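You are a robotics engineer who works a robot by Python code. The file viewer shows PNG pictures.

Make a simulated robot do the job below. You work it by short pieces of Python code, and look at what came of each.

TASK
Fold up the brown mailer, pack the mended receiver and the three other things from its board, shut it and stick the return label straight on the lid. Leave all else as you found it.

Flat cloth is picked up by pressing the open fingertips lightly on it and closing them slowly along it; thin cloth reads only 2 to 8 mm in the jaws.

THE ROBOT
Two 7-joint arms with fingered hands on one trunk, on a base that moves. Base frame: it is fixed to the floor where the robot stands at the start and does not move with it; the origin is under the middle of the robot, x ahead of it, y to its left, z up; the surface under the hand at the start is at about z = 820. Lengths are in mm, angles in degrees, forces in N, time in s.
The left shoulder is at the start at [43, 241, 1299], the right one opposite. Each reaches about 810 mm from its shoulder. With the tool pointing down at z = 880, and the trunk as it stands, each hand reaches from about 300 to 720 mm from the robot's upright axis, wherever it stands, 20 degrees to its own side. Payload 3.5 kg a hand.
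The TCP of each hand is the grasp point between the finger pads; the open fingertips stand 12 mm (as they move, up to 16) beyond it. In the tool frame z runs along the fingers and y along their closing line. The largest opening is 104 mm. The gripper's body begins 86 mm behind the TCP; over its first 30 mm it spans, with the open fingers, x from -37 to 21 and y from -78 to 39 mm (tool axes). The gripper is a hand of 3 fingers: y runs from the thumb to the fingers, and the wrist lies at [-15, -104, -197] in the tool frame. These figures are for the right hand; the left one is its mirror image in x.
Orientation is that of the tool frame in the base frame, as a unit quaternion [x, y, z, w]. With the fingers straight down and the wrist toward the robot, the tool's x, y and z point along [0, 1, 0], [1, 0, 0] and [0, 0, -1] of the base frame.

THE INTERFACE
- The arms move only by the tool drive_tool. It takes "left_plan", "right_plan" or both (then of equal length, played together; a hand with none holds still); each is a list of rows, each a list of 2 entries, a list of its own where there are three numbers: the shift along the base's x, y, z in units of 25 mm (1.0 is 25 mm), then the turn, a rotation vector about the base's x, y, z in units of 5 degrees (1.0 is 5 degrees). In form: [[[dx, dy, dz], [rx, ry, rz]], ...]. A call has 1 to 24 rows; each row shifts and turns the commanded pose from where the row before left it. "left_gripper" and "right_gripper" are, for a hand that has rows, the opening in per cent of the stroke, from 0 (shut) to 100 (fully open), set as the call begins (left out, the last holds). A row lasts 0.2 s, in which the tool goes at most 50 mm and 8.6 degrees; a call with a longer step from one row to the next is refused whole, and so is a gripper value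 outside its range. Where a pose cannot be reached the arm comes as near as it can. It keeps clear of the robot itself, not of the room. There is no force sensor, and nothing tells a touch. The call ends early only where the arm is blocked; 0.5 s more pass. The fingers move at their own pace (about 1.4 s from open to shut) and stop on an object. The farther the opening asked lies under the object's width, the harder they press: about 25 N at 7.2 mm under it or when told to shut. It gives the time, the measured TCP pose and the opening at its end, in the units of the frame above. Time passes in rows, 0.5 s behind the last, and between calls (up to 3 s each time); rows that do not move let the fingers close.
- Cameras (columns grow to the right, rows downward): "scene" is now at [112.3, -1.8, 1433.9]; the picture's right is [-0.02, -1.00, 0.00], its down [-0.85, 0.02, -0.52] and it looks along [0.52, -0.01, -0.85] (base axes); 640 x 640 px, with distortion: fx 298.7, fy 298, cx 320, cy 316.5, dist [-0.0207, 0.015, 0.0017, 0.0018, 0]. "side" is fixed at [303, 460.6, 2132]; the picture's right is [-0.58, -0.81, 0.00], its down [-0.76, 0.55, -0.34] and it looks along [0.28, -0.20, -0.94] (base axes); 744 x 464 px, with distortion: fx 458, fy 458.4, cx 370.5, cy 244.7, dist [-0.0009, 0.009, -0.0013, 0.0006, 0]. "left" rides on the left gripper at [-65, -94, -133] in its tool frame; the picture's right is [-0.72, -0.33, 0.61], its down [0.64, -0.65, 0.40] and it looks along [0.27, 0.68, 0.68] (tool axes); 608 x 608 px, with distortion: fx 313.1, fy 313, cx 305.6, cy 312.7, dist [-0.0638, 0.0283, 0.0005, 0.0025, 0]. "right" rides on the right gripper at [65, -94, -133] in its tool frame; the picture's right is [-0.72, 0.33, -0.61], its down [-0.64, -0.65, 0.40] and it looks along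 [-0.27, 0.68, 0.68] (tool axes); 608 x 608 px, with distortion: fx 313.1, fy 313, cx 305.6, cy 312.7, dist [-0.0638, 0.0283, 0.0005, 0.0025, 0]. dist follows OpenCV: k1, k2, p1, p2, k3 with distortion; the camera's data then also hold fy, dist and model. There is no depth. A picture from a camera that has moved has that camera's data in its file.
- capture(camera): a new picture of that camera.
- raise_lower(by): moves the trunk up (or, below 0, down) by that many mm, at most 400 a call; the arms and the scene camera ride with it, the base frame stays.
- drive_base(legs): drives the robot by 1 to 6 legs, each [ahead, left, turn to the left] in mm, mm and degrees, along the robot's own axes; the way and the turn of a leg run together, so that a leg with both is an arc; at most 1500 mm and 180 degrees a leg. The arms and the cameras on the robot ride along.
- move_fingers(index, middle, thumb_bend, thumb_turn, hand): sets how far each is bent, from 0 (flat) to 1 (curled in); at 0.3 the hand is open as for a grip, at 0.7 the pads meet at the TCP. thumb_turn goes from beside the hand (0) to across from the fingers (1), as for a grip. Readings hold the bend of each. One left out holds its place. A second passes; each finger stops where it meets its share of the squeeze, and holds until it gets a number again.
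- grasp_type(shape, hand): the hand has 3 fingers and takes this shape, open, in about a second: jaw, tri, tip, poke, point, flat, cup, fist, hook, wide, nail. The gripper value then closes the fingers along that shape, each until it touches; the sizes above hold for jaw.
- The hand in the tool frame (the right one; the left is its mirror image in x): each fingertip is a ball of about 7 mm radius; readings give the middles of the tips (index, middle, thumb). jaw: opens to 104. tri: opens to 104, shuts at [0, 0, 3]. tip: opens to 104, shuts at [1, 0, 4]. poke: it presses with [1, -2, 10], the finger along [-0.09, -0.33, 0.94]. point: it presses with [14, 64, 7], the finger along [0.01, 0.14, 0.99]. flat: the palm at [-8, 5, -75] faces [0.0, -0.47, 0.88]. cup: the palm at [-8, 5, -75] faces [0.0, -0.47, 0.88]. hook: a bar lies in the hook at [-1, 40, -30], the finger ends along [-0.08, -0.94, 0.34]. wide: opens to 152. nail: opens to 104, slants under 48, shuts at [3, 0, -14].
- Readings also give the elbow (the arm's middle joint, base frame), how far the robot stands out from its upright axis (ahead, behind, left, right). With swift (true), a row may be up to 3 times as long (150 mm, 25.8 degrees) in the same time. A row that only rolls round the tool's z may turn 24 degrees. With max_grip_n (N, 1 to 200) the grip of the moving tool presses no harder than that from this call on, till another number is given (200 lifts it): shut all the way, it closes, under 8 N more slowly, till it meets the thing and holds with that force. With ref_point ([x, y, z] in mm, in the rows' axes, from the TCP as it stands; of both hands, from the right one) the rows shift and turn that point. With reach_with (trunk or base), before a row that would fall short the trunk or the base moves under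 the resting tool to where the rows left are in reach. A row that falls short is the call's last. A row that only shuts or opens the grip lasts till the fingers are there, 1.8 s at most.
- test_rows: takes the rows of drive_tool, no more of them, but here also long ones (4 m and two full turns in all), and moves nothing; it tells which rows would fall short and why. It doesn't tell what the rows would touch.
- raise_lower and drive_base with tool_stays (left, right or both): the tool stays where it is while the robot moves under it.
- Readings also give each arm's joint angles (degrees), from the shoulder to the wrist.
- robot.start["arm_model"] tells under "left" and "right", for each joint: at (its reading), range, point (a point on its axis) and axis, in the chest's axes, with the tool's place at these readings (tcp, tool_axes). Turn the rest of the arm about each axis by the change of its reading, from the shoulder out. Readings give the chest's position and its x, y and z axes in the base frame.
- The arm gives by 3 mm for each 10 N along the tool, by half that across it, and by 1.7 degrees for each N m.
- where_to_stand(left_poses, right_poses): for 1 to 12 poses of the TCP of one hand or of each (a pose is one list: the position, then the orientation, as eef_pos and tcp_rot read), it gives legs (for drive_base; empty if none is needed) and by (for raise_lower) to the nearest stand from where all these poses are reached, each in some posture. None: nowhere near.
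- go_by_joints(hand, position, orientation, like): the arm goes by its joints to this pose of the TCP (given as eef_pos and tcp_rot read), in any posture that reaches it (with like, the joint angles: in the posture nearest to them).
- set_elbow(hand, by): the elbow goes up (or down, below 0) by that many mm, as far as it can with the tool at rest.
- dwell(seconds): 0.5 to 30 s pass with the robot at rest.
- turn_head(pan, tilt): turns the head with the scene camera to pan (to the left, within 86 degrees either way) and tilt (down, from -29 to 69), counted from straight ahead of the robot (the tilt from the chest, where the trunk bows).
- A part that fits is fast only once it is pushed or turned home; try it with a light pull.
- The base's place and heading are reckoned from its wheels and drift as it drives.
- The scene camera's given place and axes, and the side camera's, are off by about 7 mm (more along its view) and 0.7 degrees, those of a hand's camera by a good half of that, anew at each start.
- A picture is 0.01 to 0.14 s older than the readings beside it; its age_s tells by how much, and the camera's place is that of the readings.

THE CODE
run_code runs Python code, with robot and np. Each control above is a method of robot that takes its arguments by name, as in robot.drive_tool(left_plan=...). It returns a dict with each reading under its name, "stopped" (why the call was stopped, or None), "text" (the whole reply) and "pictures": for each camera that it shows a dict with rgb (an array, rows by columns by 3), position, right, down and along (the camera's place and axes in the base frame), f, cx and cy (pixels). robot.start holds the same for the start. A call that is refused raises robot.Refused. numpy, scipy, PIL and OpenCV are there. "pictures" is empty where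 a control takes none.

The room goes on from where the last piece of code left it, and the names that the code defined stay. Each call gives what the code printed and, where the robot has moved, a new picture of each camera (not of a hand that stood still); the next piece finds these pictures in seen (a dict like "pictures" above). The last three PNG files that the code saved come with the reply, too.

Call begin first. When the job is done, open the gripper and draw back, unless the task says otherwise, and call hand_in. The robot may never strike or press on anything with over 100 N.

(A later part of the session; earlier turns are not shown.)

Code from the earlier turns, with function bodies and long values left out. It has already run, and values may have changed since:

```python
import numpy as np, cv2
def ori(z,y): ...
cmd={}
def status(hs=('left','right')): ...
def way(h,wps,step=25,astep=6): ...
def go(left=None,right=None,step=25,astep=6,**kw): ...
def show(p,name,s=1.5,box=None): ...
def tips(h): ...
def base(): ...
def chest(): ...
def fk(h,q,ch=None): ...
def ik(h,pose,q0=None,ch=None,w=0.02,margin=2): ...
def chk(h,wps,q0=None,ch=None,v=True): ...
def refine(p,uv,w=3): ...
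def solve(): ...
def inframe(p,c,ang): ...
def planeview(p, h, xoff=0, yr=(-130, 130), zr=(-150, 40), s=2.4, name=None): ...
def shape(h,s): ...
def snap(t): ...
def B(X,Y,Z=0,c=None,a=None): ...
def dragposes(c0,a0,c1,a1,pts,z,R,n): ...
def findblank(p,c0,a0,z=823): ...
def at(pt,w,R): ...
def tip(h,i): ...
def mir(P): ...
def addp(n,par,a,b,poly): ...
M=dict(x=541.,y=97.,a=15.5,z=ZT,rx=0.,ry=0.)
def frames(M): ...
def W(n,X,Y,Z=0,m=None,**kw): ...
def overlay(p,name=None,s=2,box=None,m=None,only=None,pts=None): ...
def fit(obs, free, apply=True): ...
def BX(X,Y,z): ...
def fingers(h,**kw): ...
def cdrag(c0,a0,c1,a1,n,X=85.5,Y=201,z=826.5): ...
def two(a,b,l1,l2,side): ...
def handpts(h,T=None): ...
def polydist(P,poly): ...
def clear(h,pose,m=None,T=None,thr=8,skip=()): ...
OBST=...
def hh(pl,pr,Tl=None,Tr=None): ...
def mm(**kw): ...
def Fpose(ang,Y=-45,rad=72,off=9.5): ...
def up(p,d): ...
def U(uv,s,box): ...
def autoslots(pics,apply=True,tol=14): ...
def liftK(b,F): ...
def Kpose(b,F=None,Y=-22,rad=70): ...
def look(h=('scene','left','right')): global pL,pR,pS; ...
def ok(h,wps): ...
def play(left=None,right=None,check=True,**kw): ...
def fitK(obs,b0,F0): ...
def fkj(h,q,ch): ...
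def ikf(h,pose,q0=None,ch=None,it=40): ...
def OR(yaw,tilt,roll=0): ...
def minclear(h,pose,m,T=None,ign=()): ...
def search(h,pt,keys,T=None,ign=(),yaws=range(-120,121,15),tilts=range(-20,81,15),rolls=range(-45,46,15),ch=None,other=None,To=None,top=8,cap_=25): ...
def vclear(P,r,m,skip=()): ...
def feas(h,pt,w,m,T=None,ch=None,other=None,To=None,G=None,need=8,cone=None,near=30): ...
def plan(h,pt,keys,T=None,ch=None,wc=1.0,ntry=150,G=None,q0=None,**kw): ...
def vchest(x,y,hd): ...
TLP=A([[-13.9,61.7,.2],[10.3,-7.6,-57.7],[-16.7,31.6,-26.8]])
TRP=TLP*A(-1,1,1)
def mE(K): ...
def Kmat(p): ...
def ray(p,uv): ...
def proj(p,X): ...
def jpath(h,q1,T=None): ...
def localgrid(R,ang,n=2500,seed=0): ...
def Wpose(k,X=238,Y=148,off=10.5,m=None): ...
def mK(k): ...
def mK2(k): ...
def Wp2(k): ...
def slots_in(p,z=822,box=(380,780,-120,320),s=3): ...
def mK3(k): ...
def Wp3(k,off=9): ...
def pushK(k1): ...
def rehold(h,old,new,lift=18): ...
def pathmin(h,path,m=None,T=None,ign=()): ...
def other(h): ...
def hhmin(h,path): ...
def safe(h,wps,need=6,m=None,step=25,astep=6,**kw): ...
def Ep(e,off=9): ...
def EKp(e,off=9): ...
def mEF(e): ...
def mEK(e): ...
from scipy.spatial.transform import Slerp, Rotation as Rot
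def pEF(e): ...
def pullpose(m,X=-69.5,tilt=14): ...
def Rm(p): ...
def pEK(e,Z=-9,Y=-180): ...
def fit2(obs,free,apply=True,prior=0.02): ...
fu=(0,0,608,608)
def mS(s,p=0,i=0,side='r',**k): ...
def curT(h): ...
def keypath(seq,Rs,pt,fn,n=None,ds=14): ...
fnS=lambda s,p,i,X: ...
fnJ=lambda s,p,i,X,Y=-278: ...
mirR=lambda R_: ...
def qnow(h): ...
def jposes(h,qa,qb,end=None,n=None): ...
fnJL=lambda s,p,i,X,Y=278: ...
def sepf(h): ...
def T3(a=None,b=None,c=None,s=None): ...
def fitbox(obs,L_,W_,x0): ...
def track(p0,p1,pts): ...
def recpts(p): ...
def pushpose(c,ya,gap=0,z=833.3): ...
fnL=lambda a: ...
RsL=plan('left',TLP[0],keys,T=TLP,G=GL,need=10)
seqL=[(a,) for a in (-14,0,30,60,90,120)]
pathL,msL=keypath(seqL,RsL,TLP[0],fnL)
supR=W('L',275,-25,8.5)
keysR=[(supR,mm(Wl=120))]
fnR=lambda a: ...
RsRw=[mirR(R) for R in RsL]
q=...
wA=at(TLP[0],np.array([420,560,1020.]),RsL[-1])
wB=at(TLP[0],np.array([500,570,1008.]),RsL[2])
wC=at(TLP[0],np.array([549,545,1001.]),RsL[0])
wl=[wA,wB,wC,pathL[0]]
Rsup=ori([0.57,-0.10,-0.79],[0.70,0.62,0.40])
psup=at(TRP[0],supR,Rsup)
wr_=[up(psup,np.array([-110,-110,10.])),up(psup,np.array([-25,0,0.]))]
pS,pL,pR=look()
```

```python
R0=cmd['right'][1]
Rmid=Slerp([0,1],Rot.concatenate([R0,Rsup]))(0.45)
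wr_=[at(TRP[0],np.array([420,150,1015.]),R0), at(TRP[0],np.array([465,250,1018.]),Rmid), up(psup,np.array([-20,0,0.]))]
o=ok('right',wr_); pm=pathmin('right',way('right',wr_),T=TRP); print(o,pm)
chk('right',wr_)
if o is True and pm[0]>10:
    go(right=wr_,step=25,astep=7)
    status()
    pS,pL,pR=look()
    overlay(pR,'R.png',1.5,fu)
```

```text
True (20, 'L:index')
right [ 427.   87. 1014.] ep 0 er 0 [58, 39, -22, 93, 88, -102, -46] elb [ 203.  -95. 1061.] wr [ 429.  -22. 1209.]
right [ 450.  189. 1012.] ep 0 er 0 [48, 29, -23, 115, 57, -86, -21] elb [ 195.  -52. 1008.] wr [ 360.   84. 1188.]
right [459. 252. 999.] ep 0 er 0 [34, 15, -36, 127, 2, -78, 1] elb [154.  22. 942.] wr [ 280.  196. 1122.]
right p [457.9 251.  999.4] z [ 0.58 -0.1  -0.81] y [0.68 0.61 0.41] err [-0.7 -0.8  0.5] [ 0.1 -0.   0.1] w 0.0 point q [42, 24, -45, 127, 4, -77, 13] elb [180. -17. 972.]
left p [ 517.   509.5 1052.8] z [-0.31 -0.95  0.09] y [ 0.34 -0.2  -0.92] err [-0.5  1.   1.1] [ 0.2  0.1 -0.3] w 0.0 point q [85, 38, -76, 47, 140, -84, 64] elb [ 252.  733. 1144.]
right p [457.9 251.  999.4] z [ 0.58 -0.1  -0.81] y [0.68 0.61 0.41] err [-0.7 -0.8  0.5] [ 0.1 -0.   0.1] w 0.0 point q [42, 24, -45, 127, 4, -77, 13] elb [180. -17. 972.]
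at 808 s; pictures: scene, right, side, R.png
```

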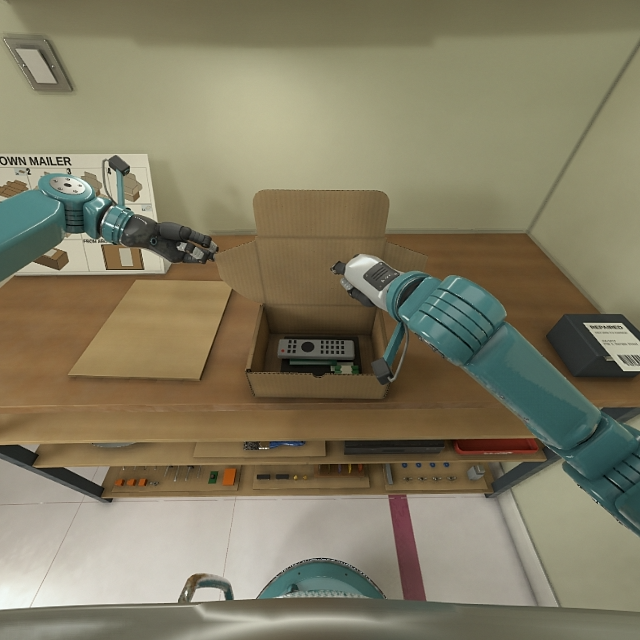

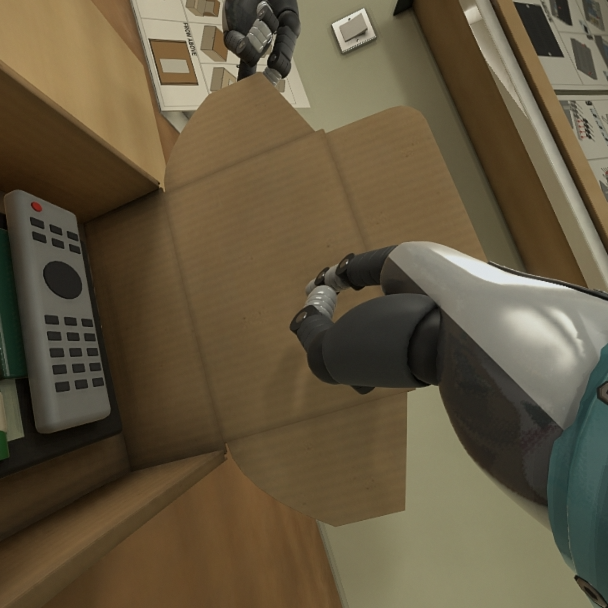

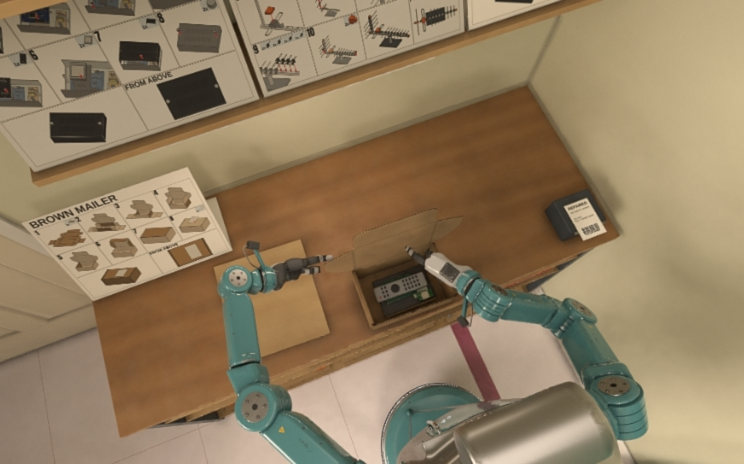

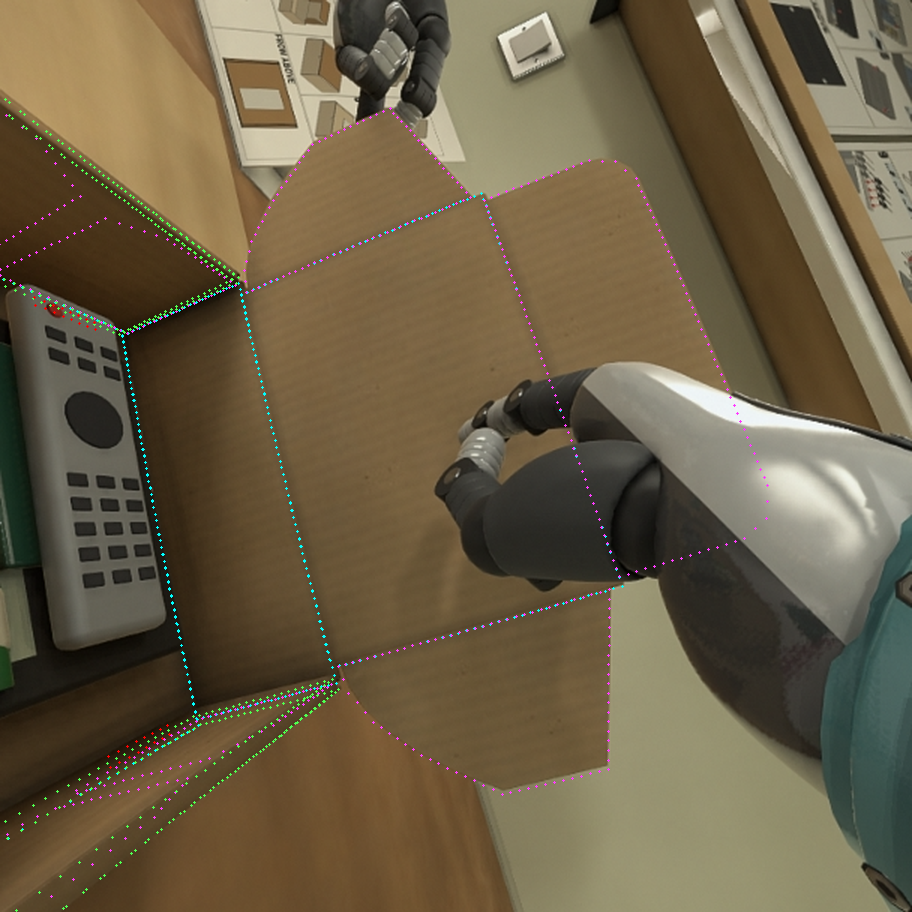

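```python
go(right=[up(psup,np.array([-2,0,0.]))],step=10)
angs=[m['Wl'] for m in msL]; print(np.round(angs))
i60=int(np.argmin(np.abs(np.array(angs)-60)))
play(left=pathL[1:i60+1])
status()
M['Wl']=angs[i60]
pS,pL,pR=look()
overlay(pR,'R.png',1.5,fu)
overlay(pS,'S2.png',3,(190,180,450,420))
```

```text
right p [ 476.8  251.4 1001.3] z [ 0.58 -0.1  -0.81] y [0.67 0.62 0.41] err [ 0.1 -0.4  2.4] [-0.1  0.   0.3] w 0.0 point q [44, 23, -45, 124, 6, -75, 12] elb [185. -18. 975.]
[  0.   0.   0.  10.  20.  30.  40.  50.  60.  68.  75.  82.  90. 100. 110. 120.]
left p [ 442.9  491.3 1052.2] z [-0.35 -0.94  0.  ] y [ 0.41 -0.16 -0.9 ] err [1.1 1.2 0.8] [-0.1 -0.  -0. ] w 96.1 point q [78, 54, -71, 82, 133, -71, 73] elb [ 193.  797. 1136.]
left p [ 442.9  491.3 1052.2] z [-0.35 -0.94  0.  ] y [ 0.41 -0.16 -0.9 ] err [1.1 1.2 0.8] [-0.1 -0.  -0. ] w 96.1 point q [78, 54, -71, 82, 133, -71, 73] elb [ 193.  797. 1136.]
right p [ 476.6  250.9 1001.1] z [ 0.58 -0.1  -0.81] y [0.67 0.62 0.41] err [-0.1 -0.8  2.2] [-0.1  0.   0.3] w 96.1 point q [44, 23, -44, 124, 6, -75, 12] elb [185. -16. 976.]
at 810 s; pictures: scene, right, left, side, R.png, S2.png
```

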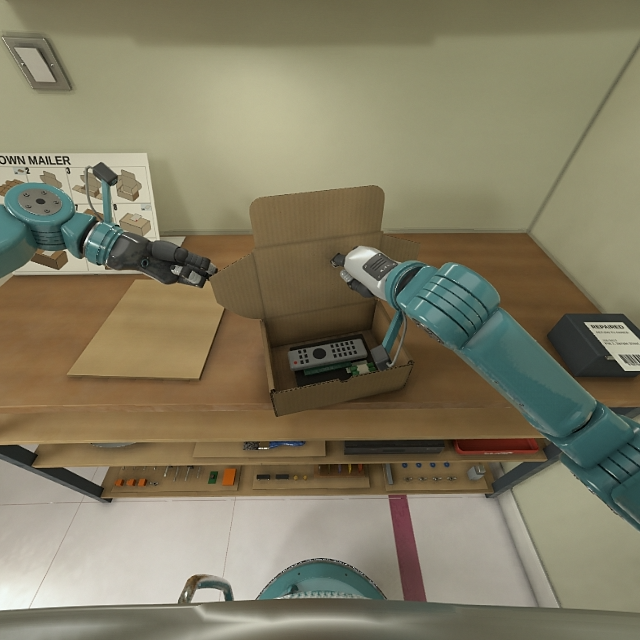

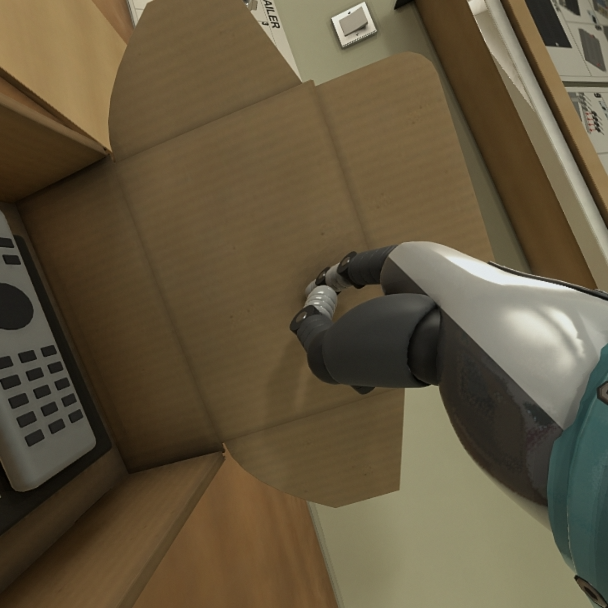

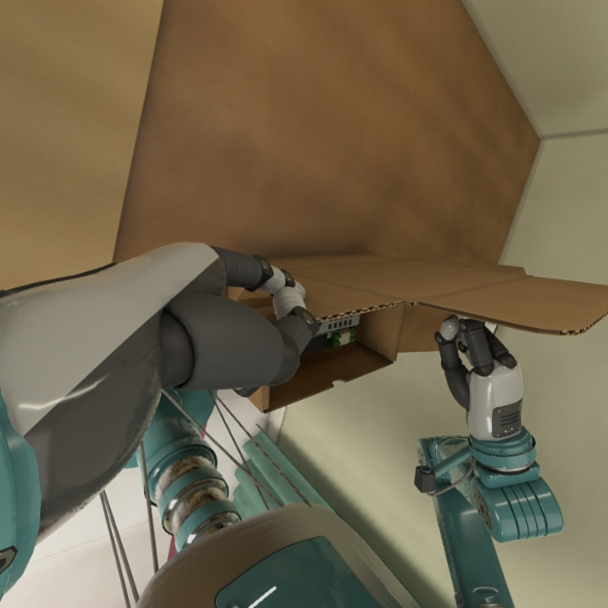

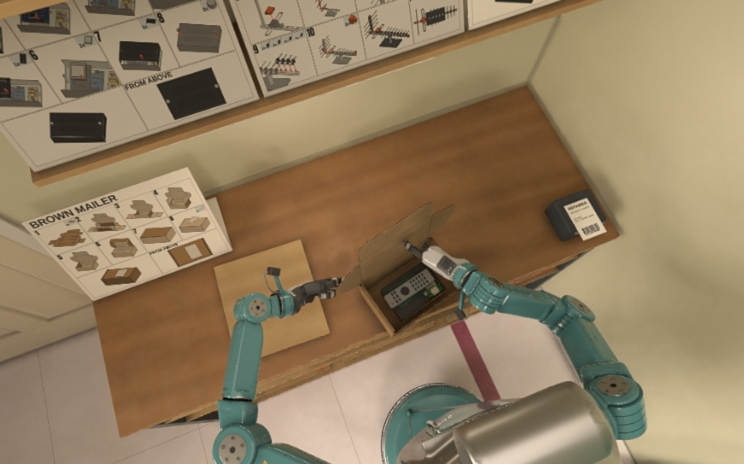

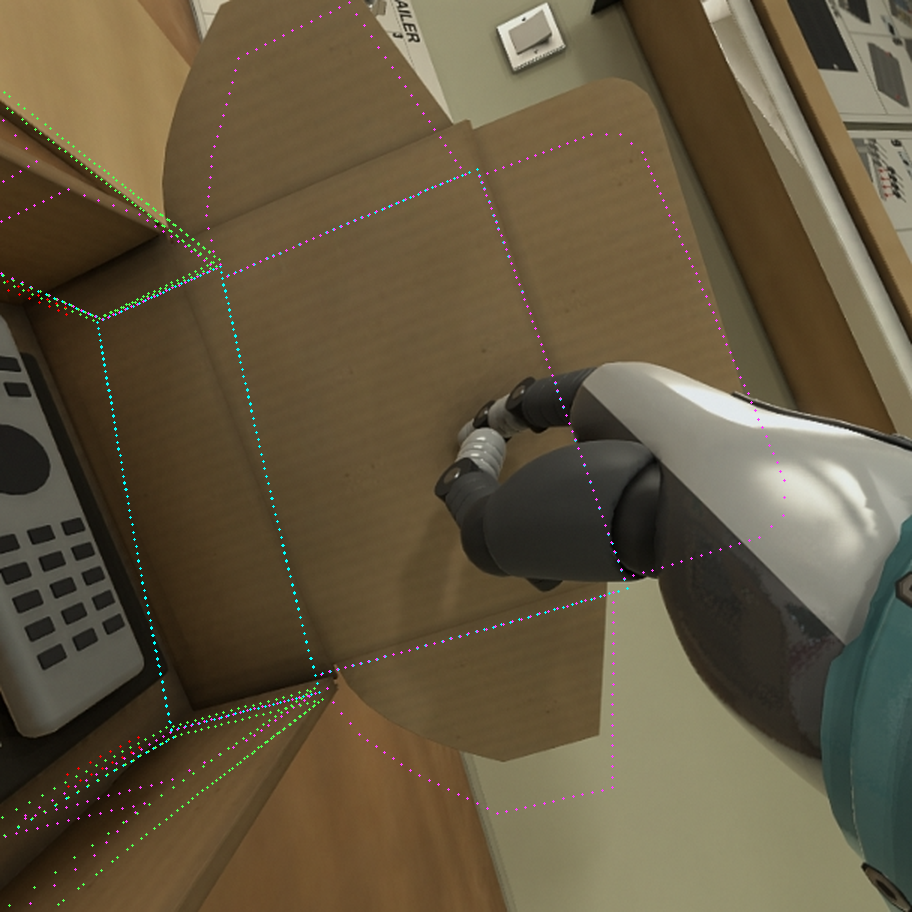

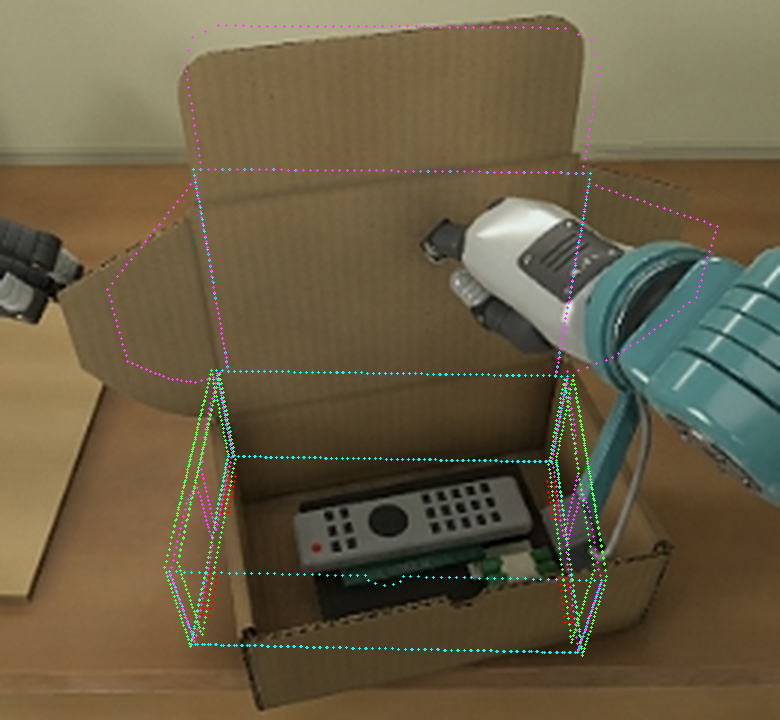

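```python
back=[pathL[i] for i in range(i60-1,3,-1)]
play(left=back)
go(right=[up(psup,np.array([-35,-5,0.]))],step=12)
status()
pS,pL,pR=look()
show(pS,'S2.png',3,(190,180,450,430))
show(pL,'L.png',1.5,fu)
show(pR,'R.png',1.5,fu)
```

```text
left p [ 481.4  516.8 1051.4] z [-0.3  -0.94  0.13] y [ 0.35 -0.24 -0.91] err [0.2 1.7 0. ] [ 0.3  0.  -0.4] w 0.0 point q [77, 48, -68, 64, 139, -79, 68] elb [ 212.  774. 1125.]
right p [444.7 246.8 998.7] z [ 0.58 -0.1  -0.81] y [0.68 0.61 0.41] err [ 1.1  0.  -0.2] [-0.1  0.1  0.2] w 0.2 point q [41, 25, -45, 131, 4, -79, 13] elb [177. -25. 972.]
left p [ 481.5  517.1 1051.5] z [-0.3  -0.94  0.14] y [ 0.35 -0.24 -0.91] err [0.3 2.  0.1] [ 0.2  0.2 -0.1] w 0.0 point q [77, 48, -68, 64, 139, -79, 68] elb [ 214.  772. 1123.]
right p [444.7 246.8 998.7] z [ 0.58 -0.1  -0.81] y [0.68 0.61 0.41] err [ 1.1  0.  -0.2] [-0.1  0.1  0.2] w 0.2 point q [41, 25, -45, 131, 4, -79, 13] elb [177. -25. 972.]
at 813 s; pictures: scene, right, left, side, S2.png, L.png, R.png
```

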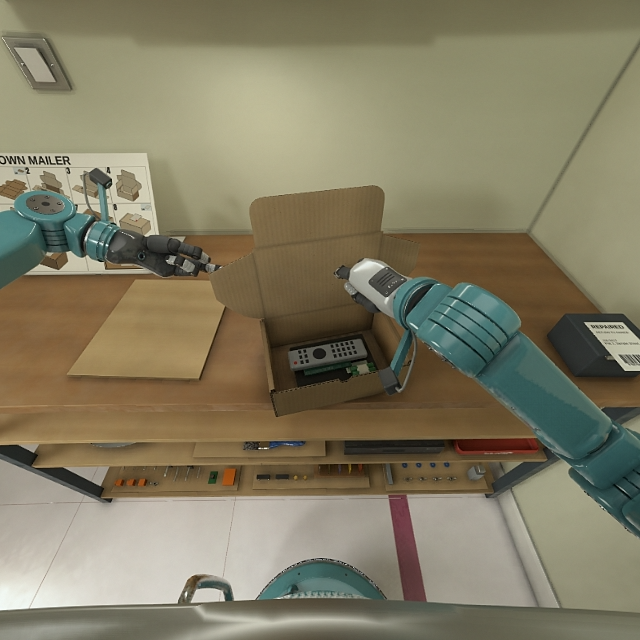

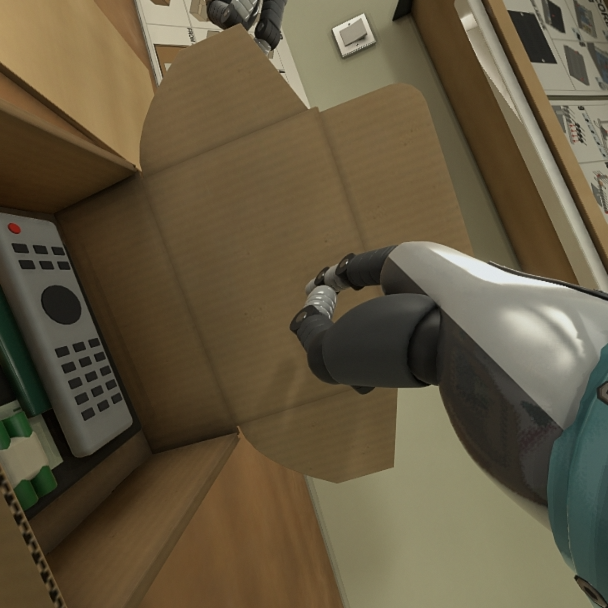

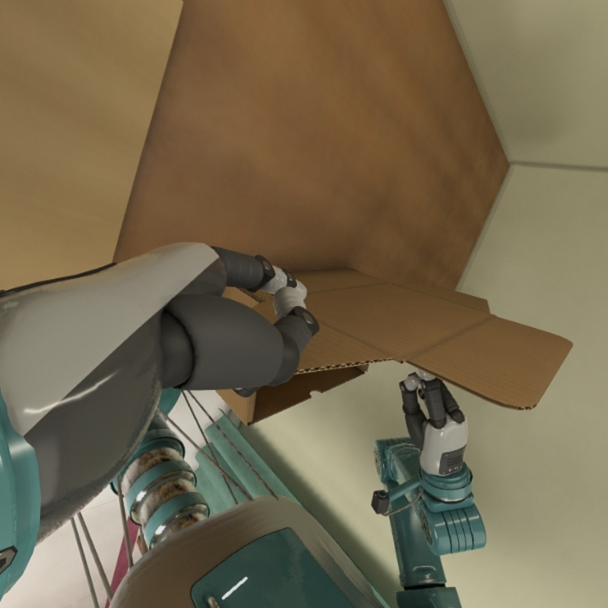

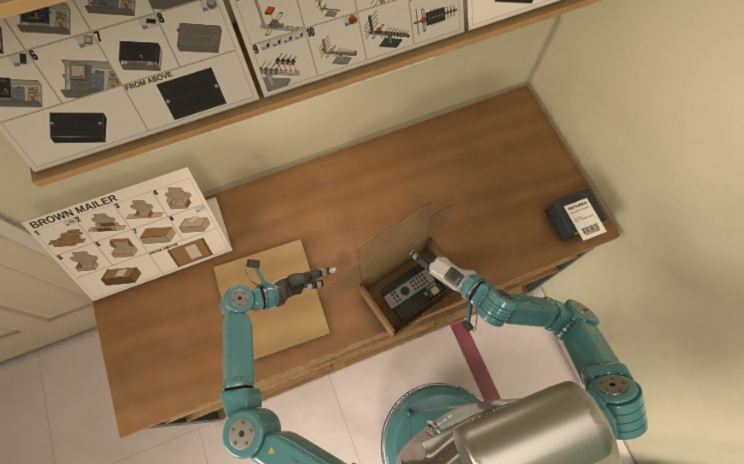

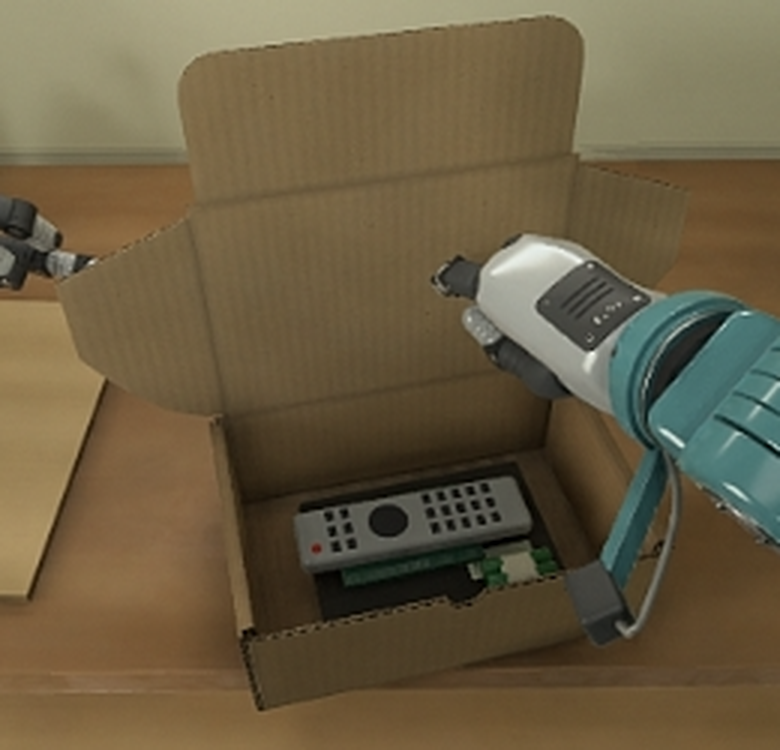

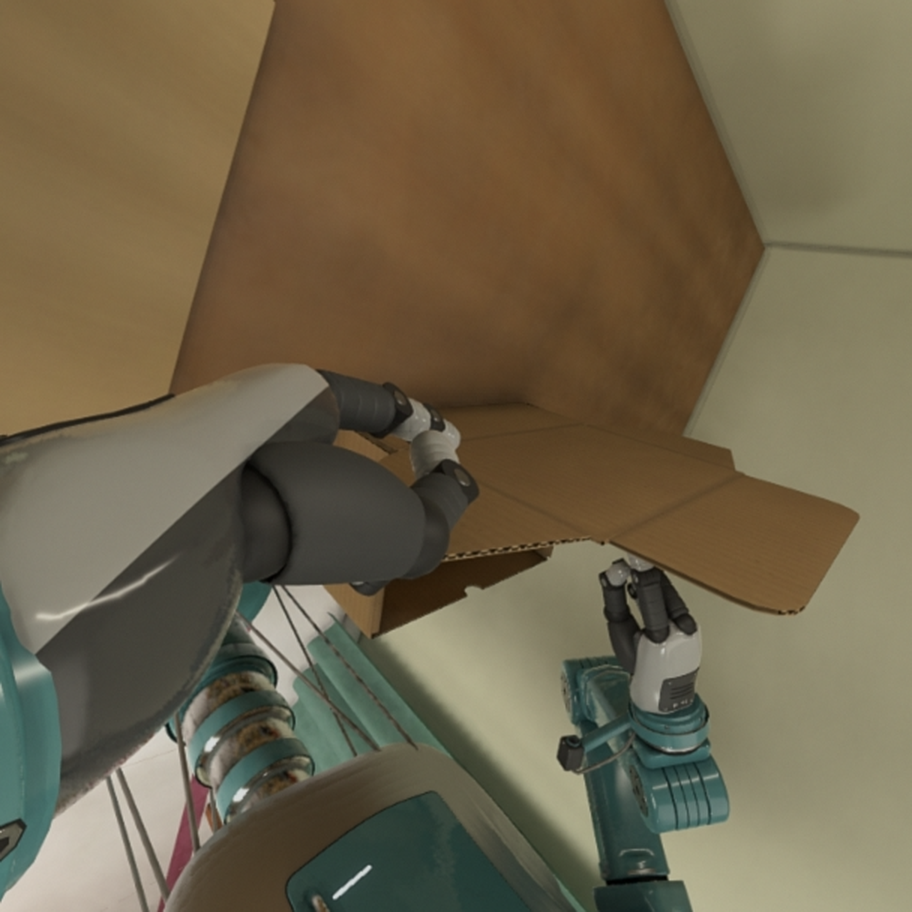

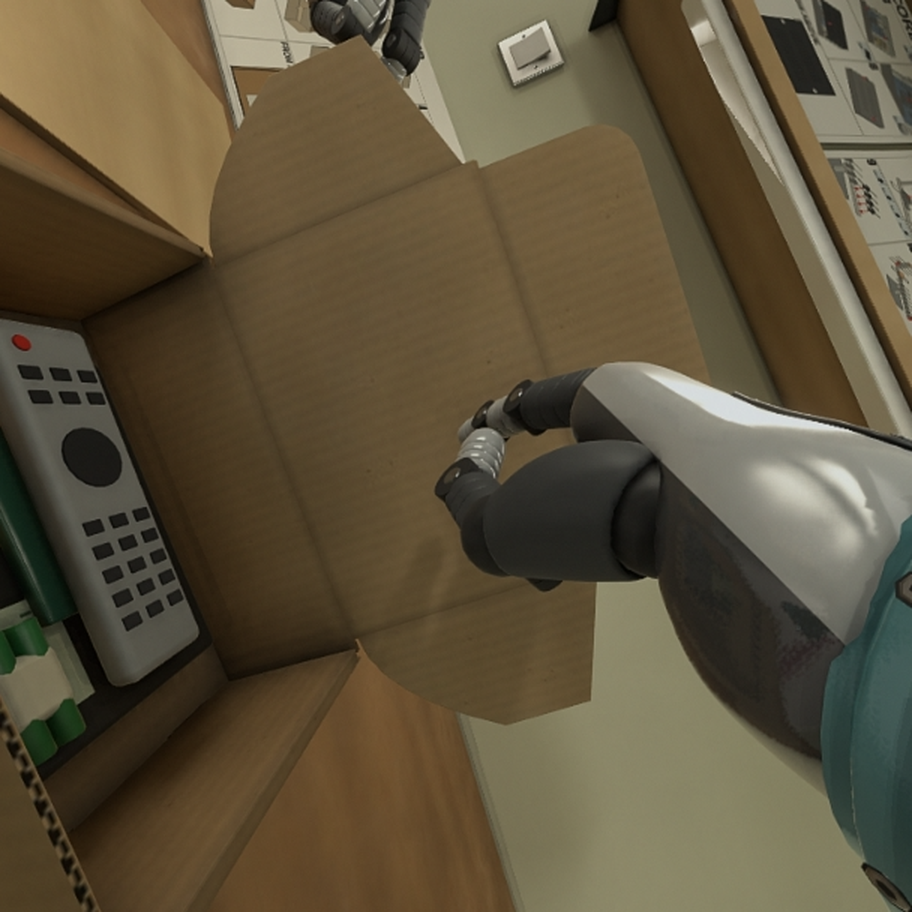

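```python
bs=(190,180,450,430)
obs=[(pS,'F',-78.5,121,U((260,710),3,bs)),(pS,'L',319.5,111.5,U((190,210),3,bs)),(pS,'L',319.5,-111.5,U((577,155),3,bs)),
(pS,'Wl',286,190,U((55,282),3,bs)),(pS,'Wl',234,190,U((80,358),3,bs)),(pS,'Wr',286,-190,U((690,190),3,bs)),
(pR,'Wl',286,190,U((361,35),1.5,fu)),(pR,'Wl',234,190,U((275,77),1.5,fu)),(pR,'L',319.5,111.5,U((475,161),1.5,fu)),
(pR,'Wr',286,-190,U((591,700),1.5,fu)),(pR,'Wr',234,-190,U((510,724),1.5,fu)),(pR,'L',165.5,111.5,U((213,262),1.5,fu)),(pR,'L',165.5,-111.5,U((357,638),1.5,fu))]
M['Wl']=10; M['a']=12
print(fit2(obs,['x','y','a','L','Wl','Wr']))
print({k:round(float(v),1) for k,v in M.items()})
overlay(pS,'S2.png',3,bs); overlay(pR,'R.png',1.5,fu)
for X,Y in ((-78.5,123),(-78.5,-123),(78.5,123),(78.5,-123)): print(BX(X,Y,820))
```

```text
{'x': np.float64(429.9), 'y': np.float64(305.3), 'a': np.float64(14.0), 'L': np.float64(-1.8), 'Wl': np.float64(-0.6), 'Wr': np.float64(1.8)} res [ 0.6 -1.9 -1.4 -1.  -0.3 -0.7 -1.1 -0.4 -1.4 -1.3  0.1 -0.3  0.4  0.5 -3.   0.6 -0.9 -1.2  0.1  0.1 -2.7  0.1 -2.1  5.8 -2.7 -0.6]
None
{'x': 429.9, 'y': 305.3, 'a': 14.0, 'z': 821.5, 'rx': 0.0, 'ry': 0.0, 'F': 87.4, 'K': 88.5, 'L': -1.8, 'T': -2.0, 'eFl': 90.0, 'eKl': 90.0, 'Sl': 90.0, 'Pl': 90.0, 'Il': 90.0, 'Wl': -0.6, 'eFr': 90.0, 'eKr': 90.0, 'Sr': 90.0, 'Pr': 90.0, 'Ir': 90.0, 'Wr': 1.8}
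[323.99414851 405.71000793 820.        ]
[383.37547951 166.98452221 820.        ]
[476.3514707  443.60784925 820.        ]
[535.73280169 204.88236354 820.        ]
at 813 s; pictures: S2.png, R.png
```

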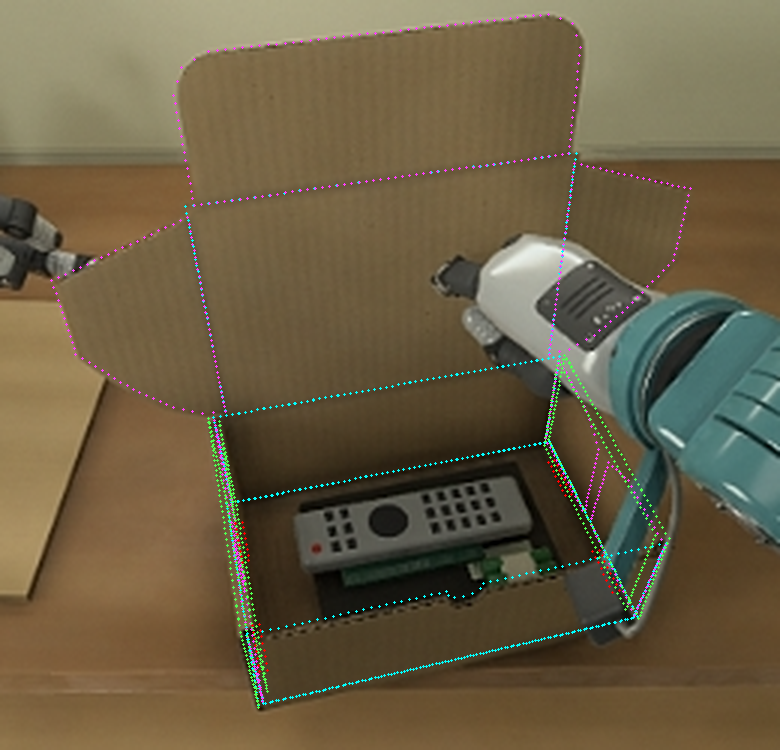

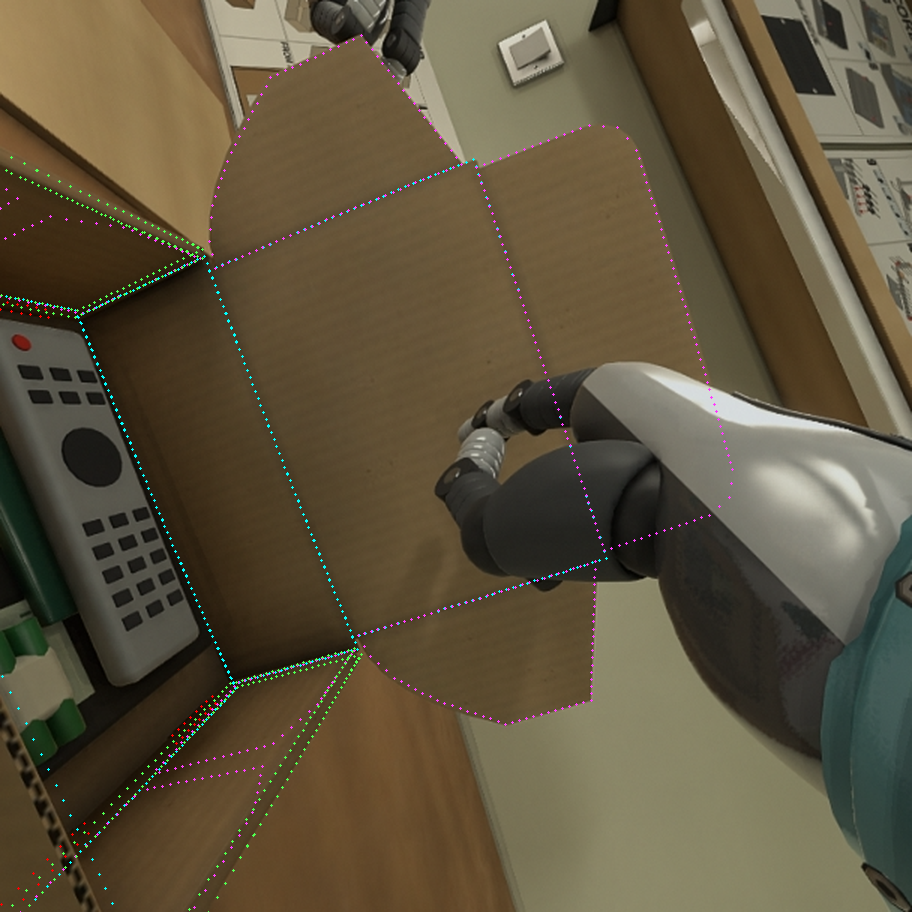

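```python
OBST_BAK=list(OBST) if not isinstance(OBST,dict) else dict(OBST)
print(type(OBST))
def setob(name,lo=None,hi=None):
    if isinstance(OBST,dict):
        if lo is None: OBST.pop(name,None)
        else: OBST[name]=(tuple(lo),tuple(hi))
setob('recv'); setob('rin')
M0=dict(M)
def mb(t,x1=482,y1=312,a1=0):
    return mm(x=M0['x']+(x1-M0['x'])*t,y=M0['y']+(y1-M0['y'])*t,a=M0['a']+(a1-M0['a'])*t)
fPL=lambda t,g=0:(W('F',-125,95,-9-g,m=mb(t)),mb(t))
fPR=lambda t,g=0:(W('F',-125,-95,-9-g,m=mb(t)),mb(t))
for t in (0,.5,1): print(fPL(t)[0],fPR(t)[0])
RpL=plan('left',TLP[0],[fPL(0,12),fPL(0.5),fPL(1)],T=TLP,G=localgrid(cmd['left'][1],75,4000),need=14,q0=qnow('left'))
RpR=plan('right',TRP[0],[fPR(0,12),fPR(0.5),fPR(1)],T=TRP,G=localgrid(cmd['right'][1],75,4000),need=14,q0=qnow('right'))
```

```text
<class 'dict'>
[320.00613867 375.8647934  867.55007001] [365.8697683  191.4833207  867.55007001]
[355.47044236 392.05127582 867.55007001] [378.5736909  203.46113847 867.55007001]
[392.42565793 407.         867.55007001] [392.42565793 217.         867.55007001]
802 150 | 421 150 | 480 150 | 
z [ 0.59 -0.75  0.29] y [ 0.71  0.31 -0.63] cl 34 [34, 36, -107, 123, 113, 76, 49]
z [ 0.59 -0.75  0.29] y [ 0.71  0.31 -0.63] cl 26 [39, 40, -103, 122, 118, 70, 53]
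z [ 0.52 -0.81  0.28] y [ 0.75  0.28 -0.6 ] cl 25 [38, 46, -95, 119, 117, 56, 55]
2500 150 | 1401 150 | 1263 150 | 
z [ 0.74 -0.67  0.1 ] y [0.67 0.74 0.07] cl 29 [18, 36, -83, 115, -83, -88, 10]
z [ 0.74 -0.67  0.1 ] y [0.67 0.74 0.07] cl 29 [21, 33, -83, 112, -80, -87, 9]
z [ 0.69 -0.72  0.06] y [0.72 0.69 0.  ] cl 33 [27, 27, -86, 112, -71, -94, 2]
at 814 s; pictures: scene, side
```

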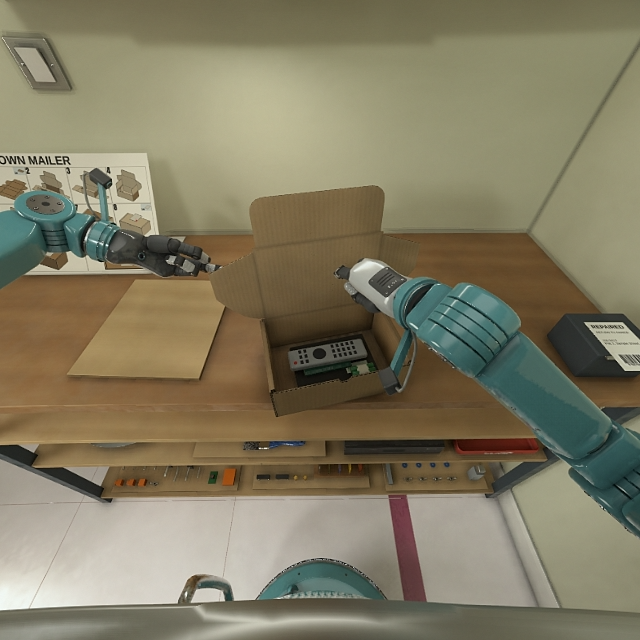

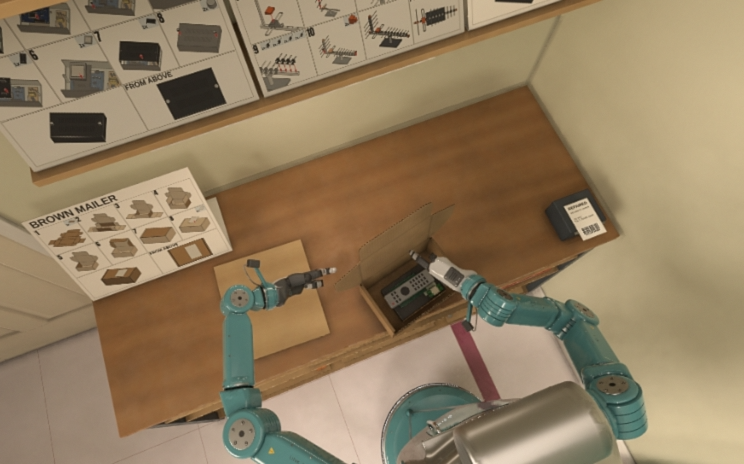

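```python
wl=[at(TLP[0],np.array([500,575,1005.]),cmd['left'][1])]
print(ok('left',wl),pathmin('left',way('left',wl),T=TLP))
go(left=wl)
fP=lambda t,g=0:(W('K',152,80,9+g,m=mb(t)),mb(t))
for t in (0,.5,1): print(fP(t)[0])
RpR=plan('right',TRP[0],[fP(0,10),fP(0.5),fP(1)],T=TRP,G=localgrid(cmd['right'][1],40,4000),need=12,q0=qnow('right'))
```

```text
True (35, 'Wl:index')
left p [ 465.1  595.5 1057.3] z [-0.3  -0.94  0.14] y [ 0.35 -0.24 -0.91] err [-0.9  2.2  2.2] [ 0.2  0.2 -0.1] w 0.0 point q [76, 53, -66, 57, 140, -90, 62] elb [ 195.  791. 1131.]
[479.86737844 400.1720984  895.21040592]
[517.10113118 396.73971811 895.21040592]
[553.42708978 392.         895.21040592]
1843 150 | 1351 150 | 1340 150 | 
z [ 0.62 -0.1  -0.78] y [0.58 0.73 0.37] cl 26 [34, 15, -60, 110, -15, -60, 15]
z [ 0.62 -0.1  -0.78] y [0.58 0.73 0.37] cl 29 [39, 13, -57, 101, -10, -55, 13]
z [ 0.62 -0.1  -0.78] y [0.58 0.73 0.37] cl 27 [43, 12, -56, 93, -6, -50, 12]
at 816 s; pictures: scene, left, side
```

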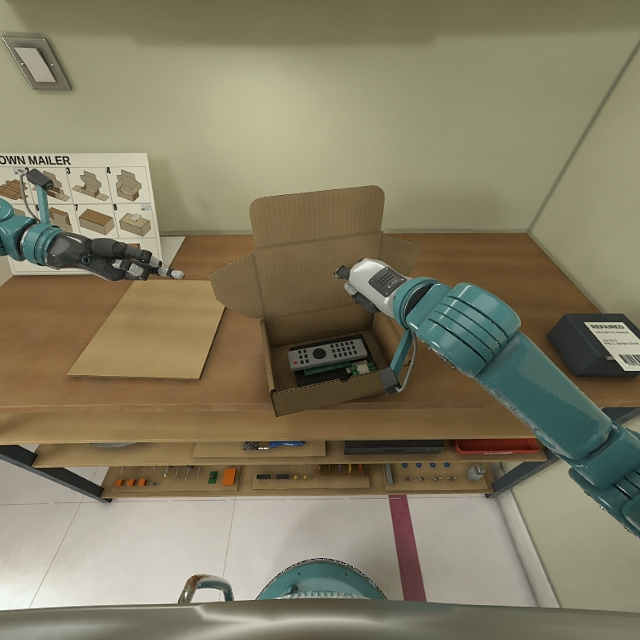

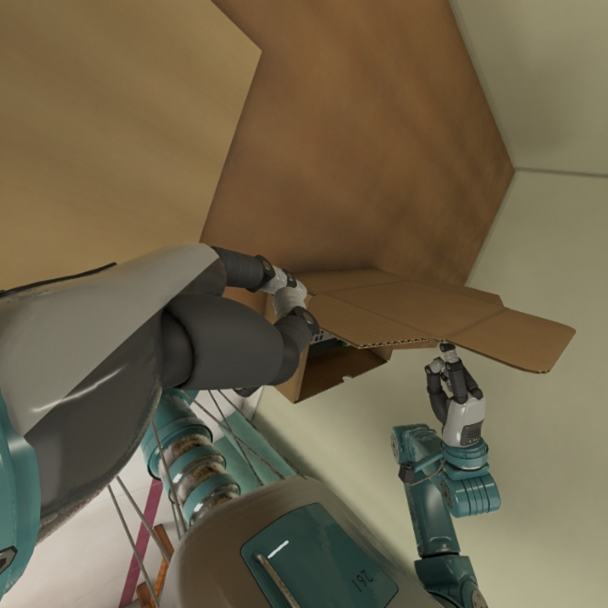

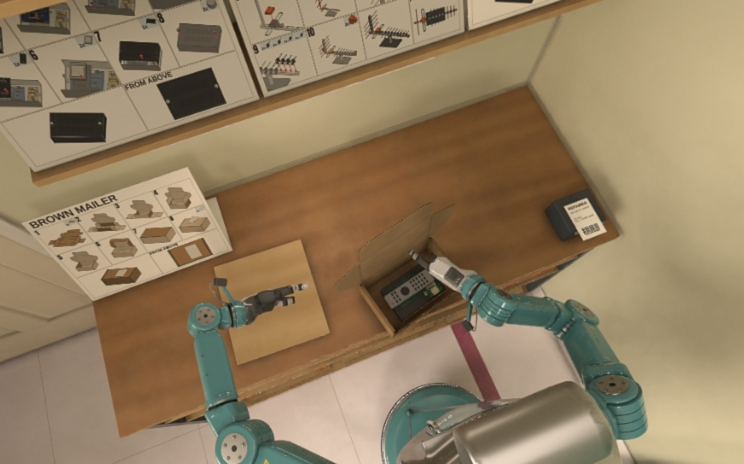

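```python
setob('rin',(370,215,820),(520,400,882))
Rp=ori([0.55,-0.08,-0.83],[0.62,0.72,0.34])
fP=lambda t,g=0:(W('K',160,80,9+g,m=mb(t)),mb(t))
pa=at(TRP[0],fP(0,14)[0],Rp)
print(clear('right',pa,M,TRP,thr=30))
wr_=[up(pa,np.array([-8,-20,70.])),pa]
o=ok('right',wr_); pm=pathmin('right',way('right',wr_),T=TRP); print(o,pm)
if o is True and pm[0]>8:
    go(right=wr_,step=20)
    pb=at(TRP[0],fP(0.6)[0],Rp)
    go(right=[pb],step=6)
    pS,pL,pR=look()
    overlay(pS,'S2.png',3,bs,m=mb(0.6)); overlay(pR,'R.png',1.5,fu,m=mb(0.6))
```

```text
{'K:index': 15, 'L:index': 15, 'Pl:index': 27, 'Il:index': 27, 'rin:index': 15, 'rin:thumbP': 16, 'rin:thumb': 16}
True (15, 'K:index')
right p [437.5 343.  887.9] z [ 0.55 -0.08 -0.83] y [0.61 0.71 0.34] err [ 1.1 -0.1 -1.1] [ 0.  -0.2 -0.1] w 0.2 point q [36, 14, -58, 112, -8, -65, 15] elb [155.  35. 941.]
right p [494.6 343.2 888.8] z [ 0.55 -0.08 -0.83] y [0.61 0.72 0.34] err [0.1 0.9 0.1] [ 0.1 -0.1  0.2] w 0.2 point q [42, 12, -56, 100, -2, -58, 12] elb [185.  45. 957.]
at 821 s; pictures: scene, right, side, S2.png, R.png
```

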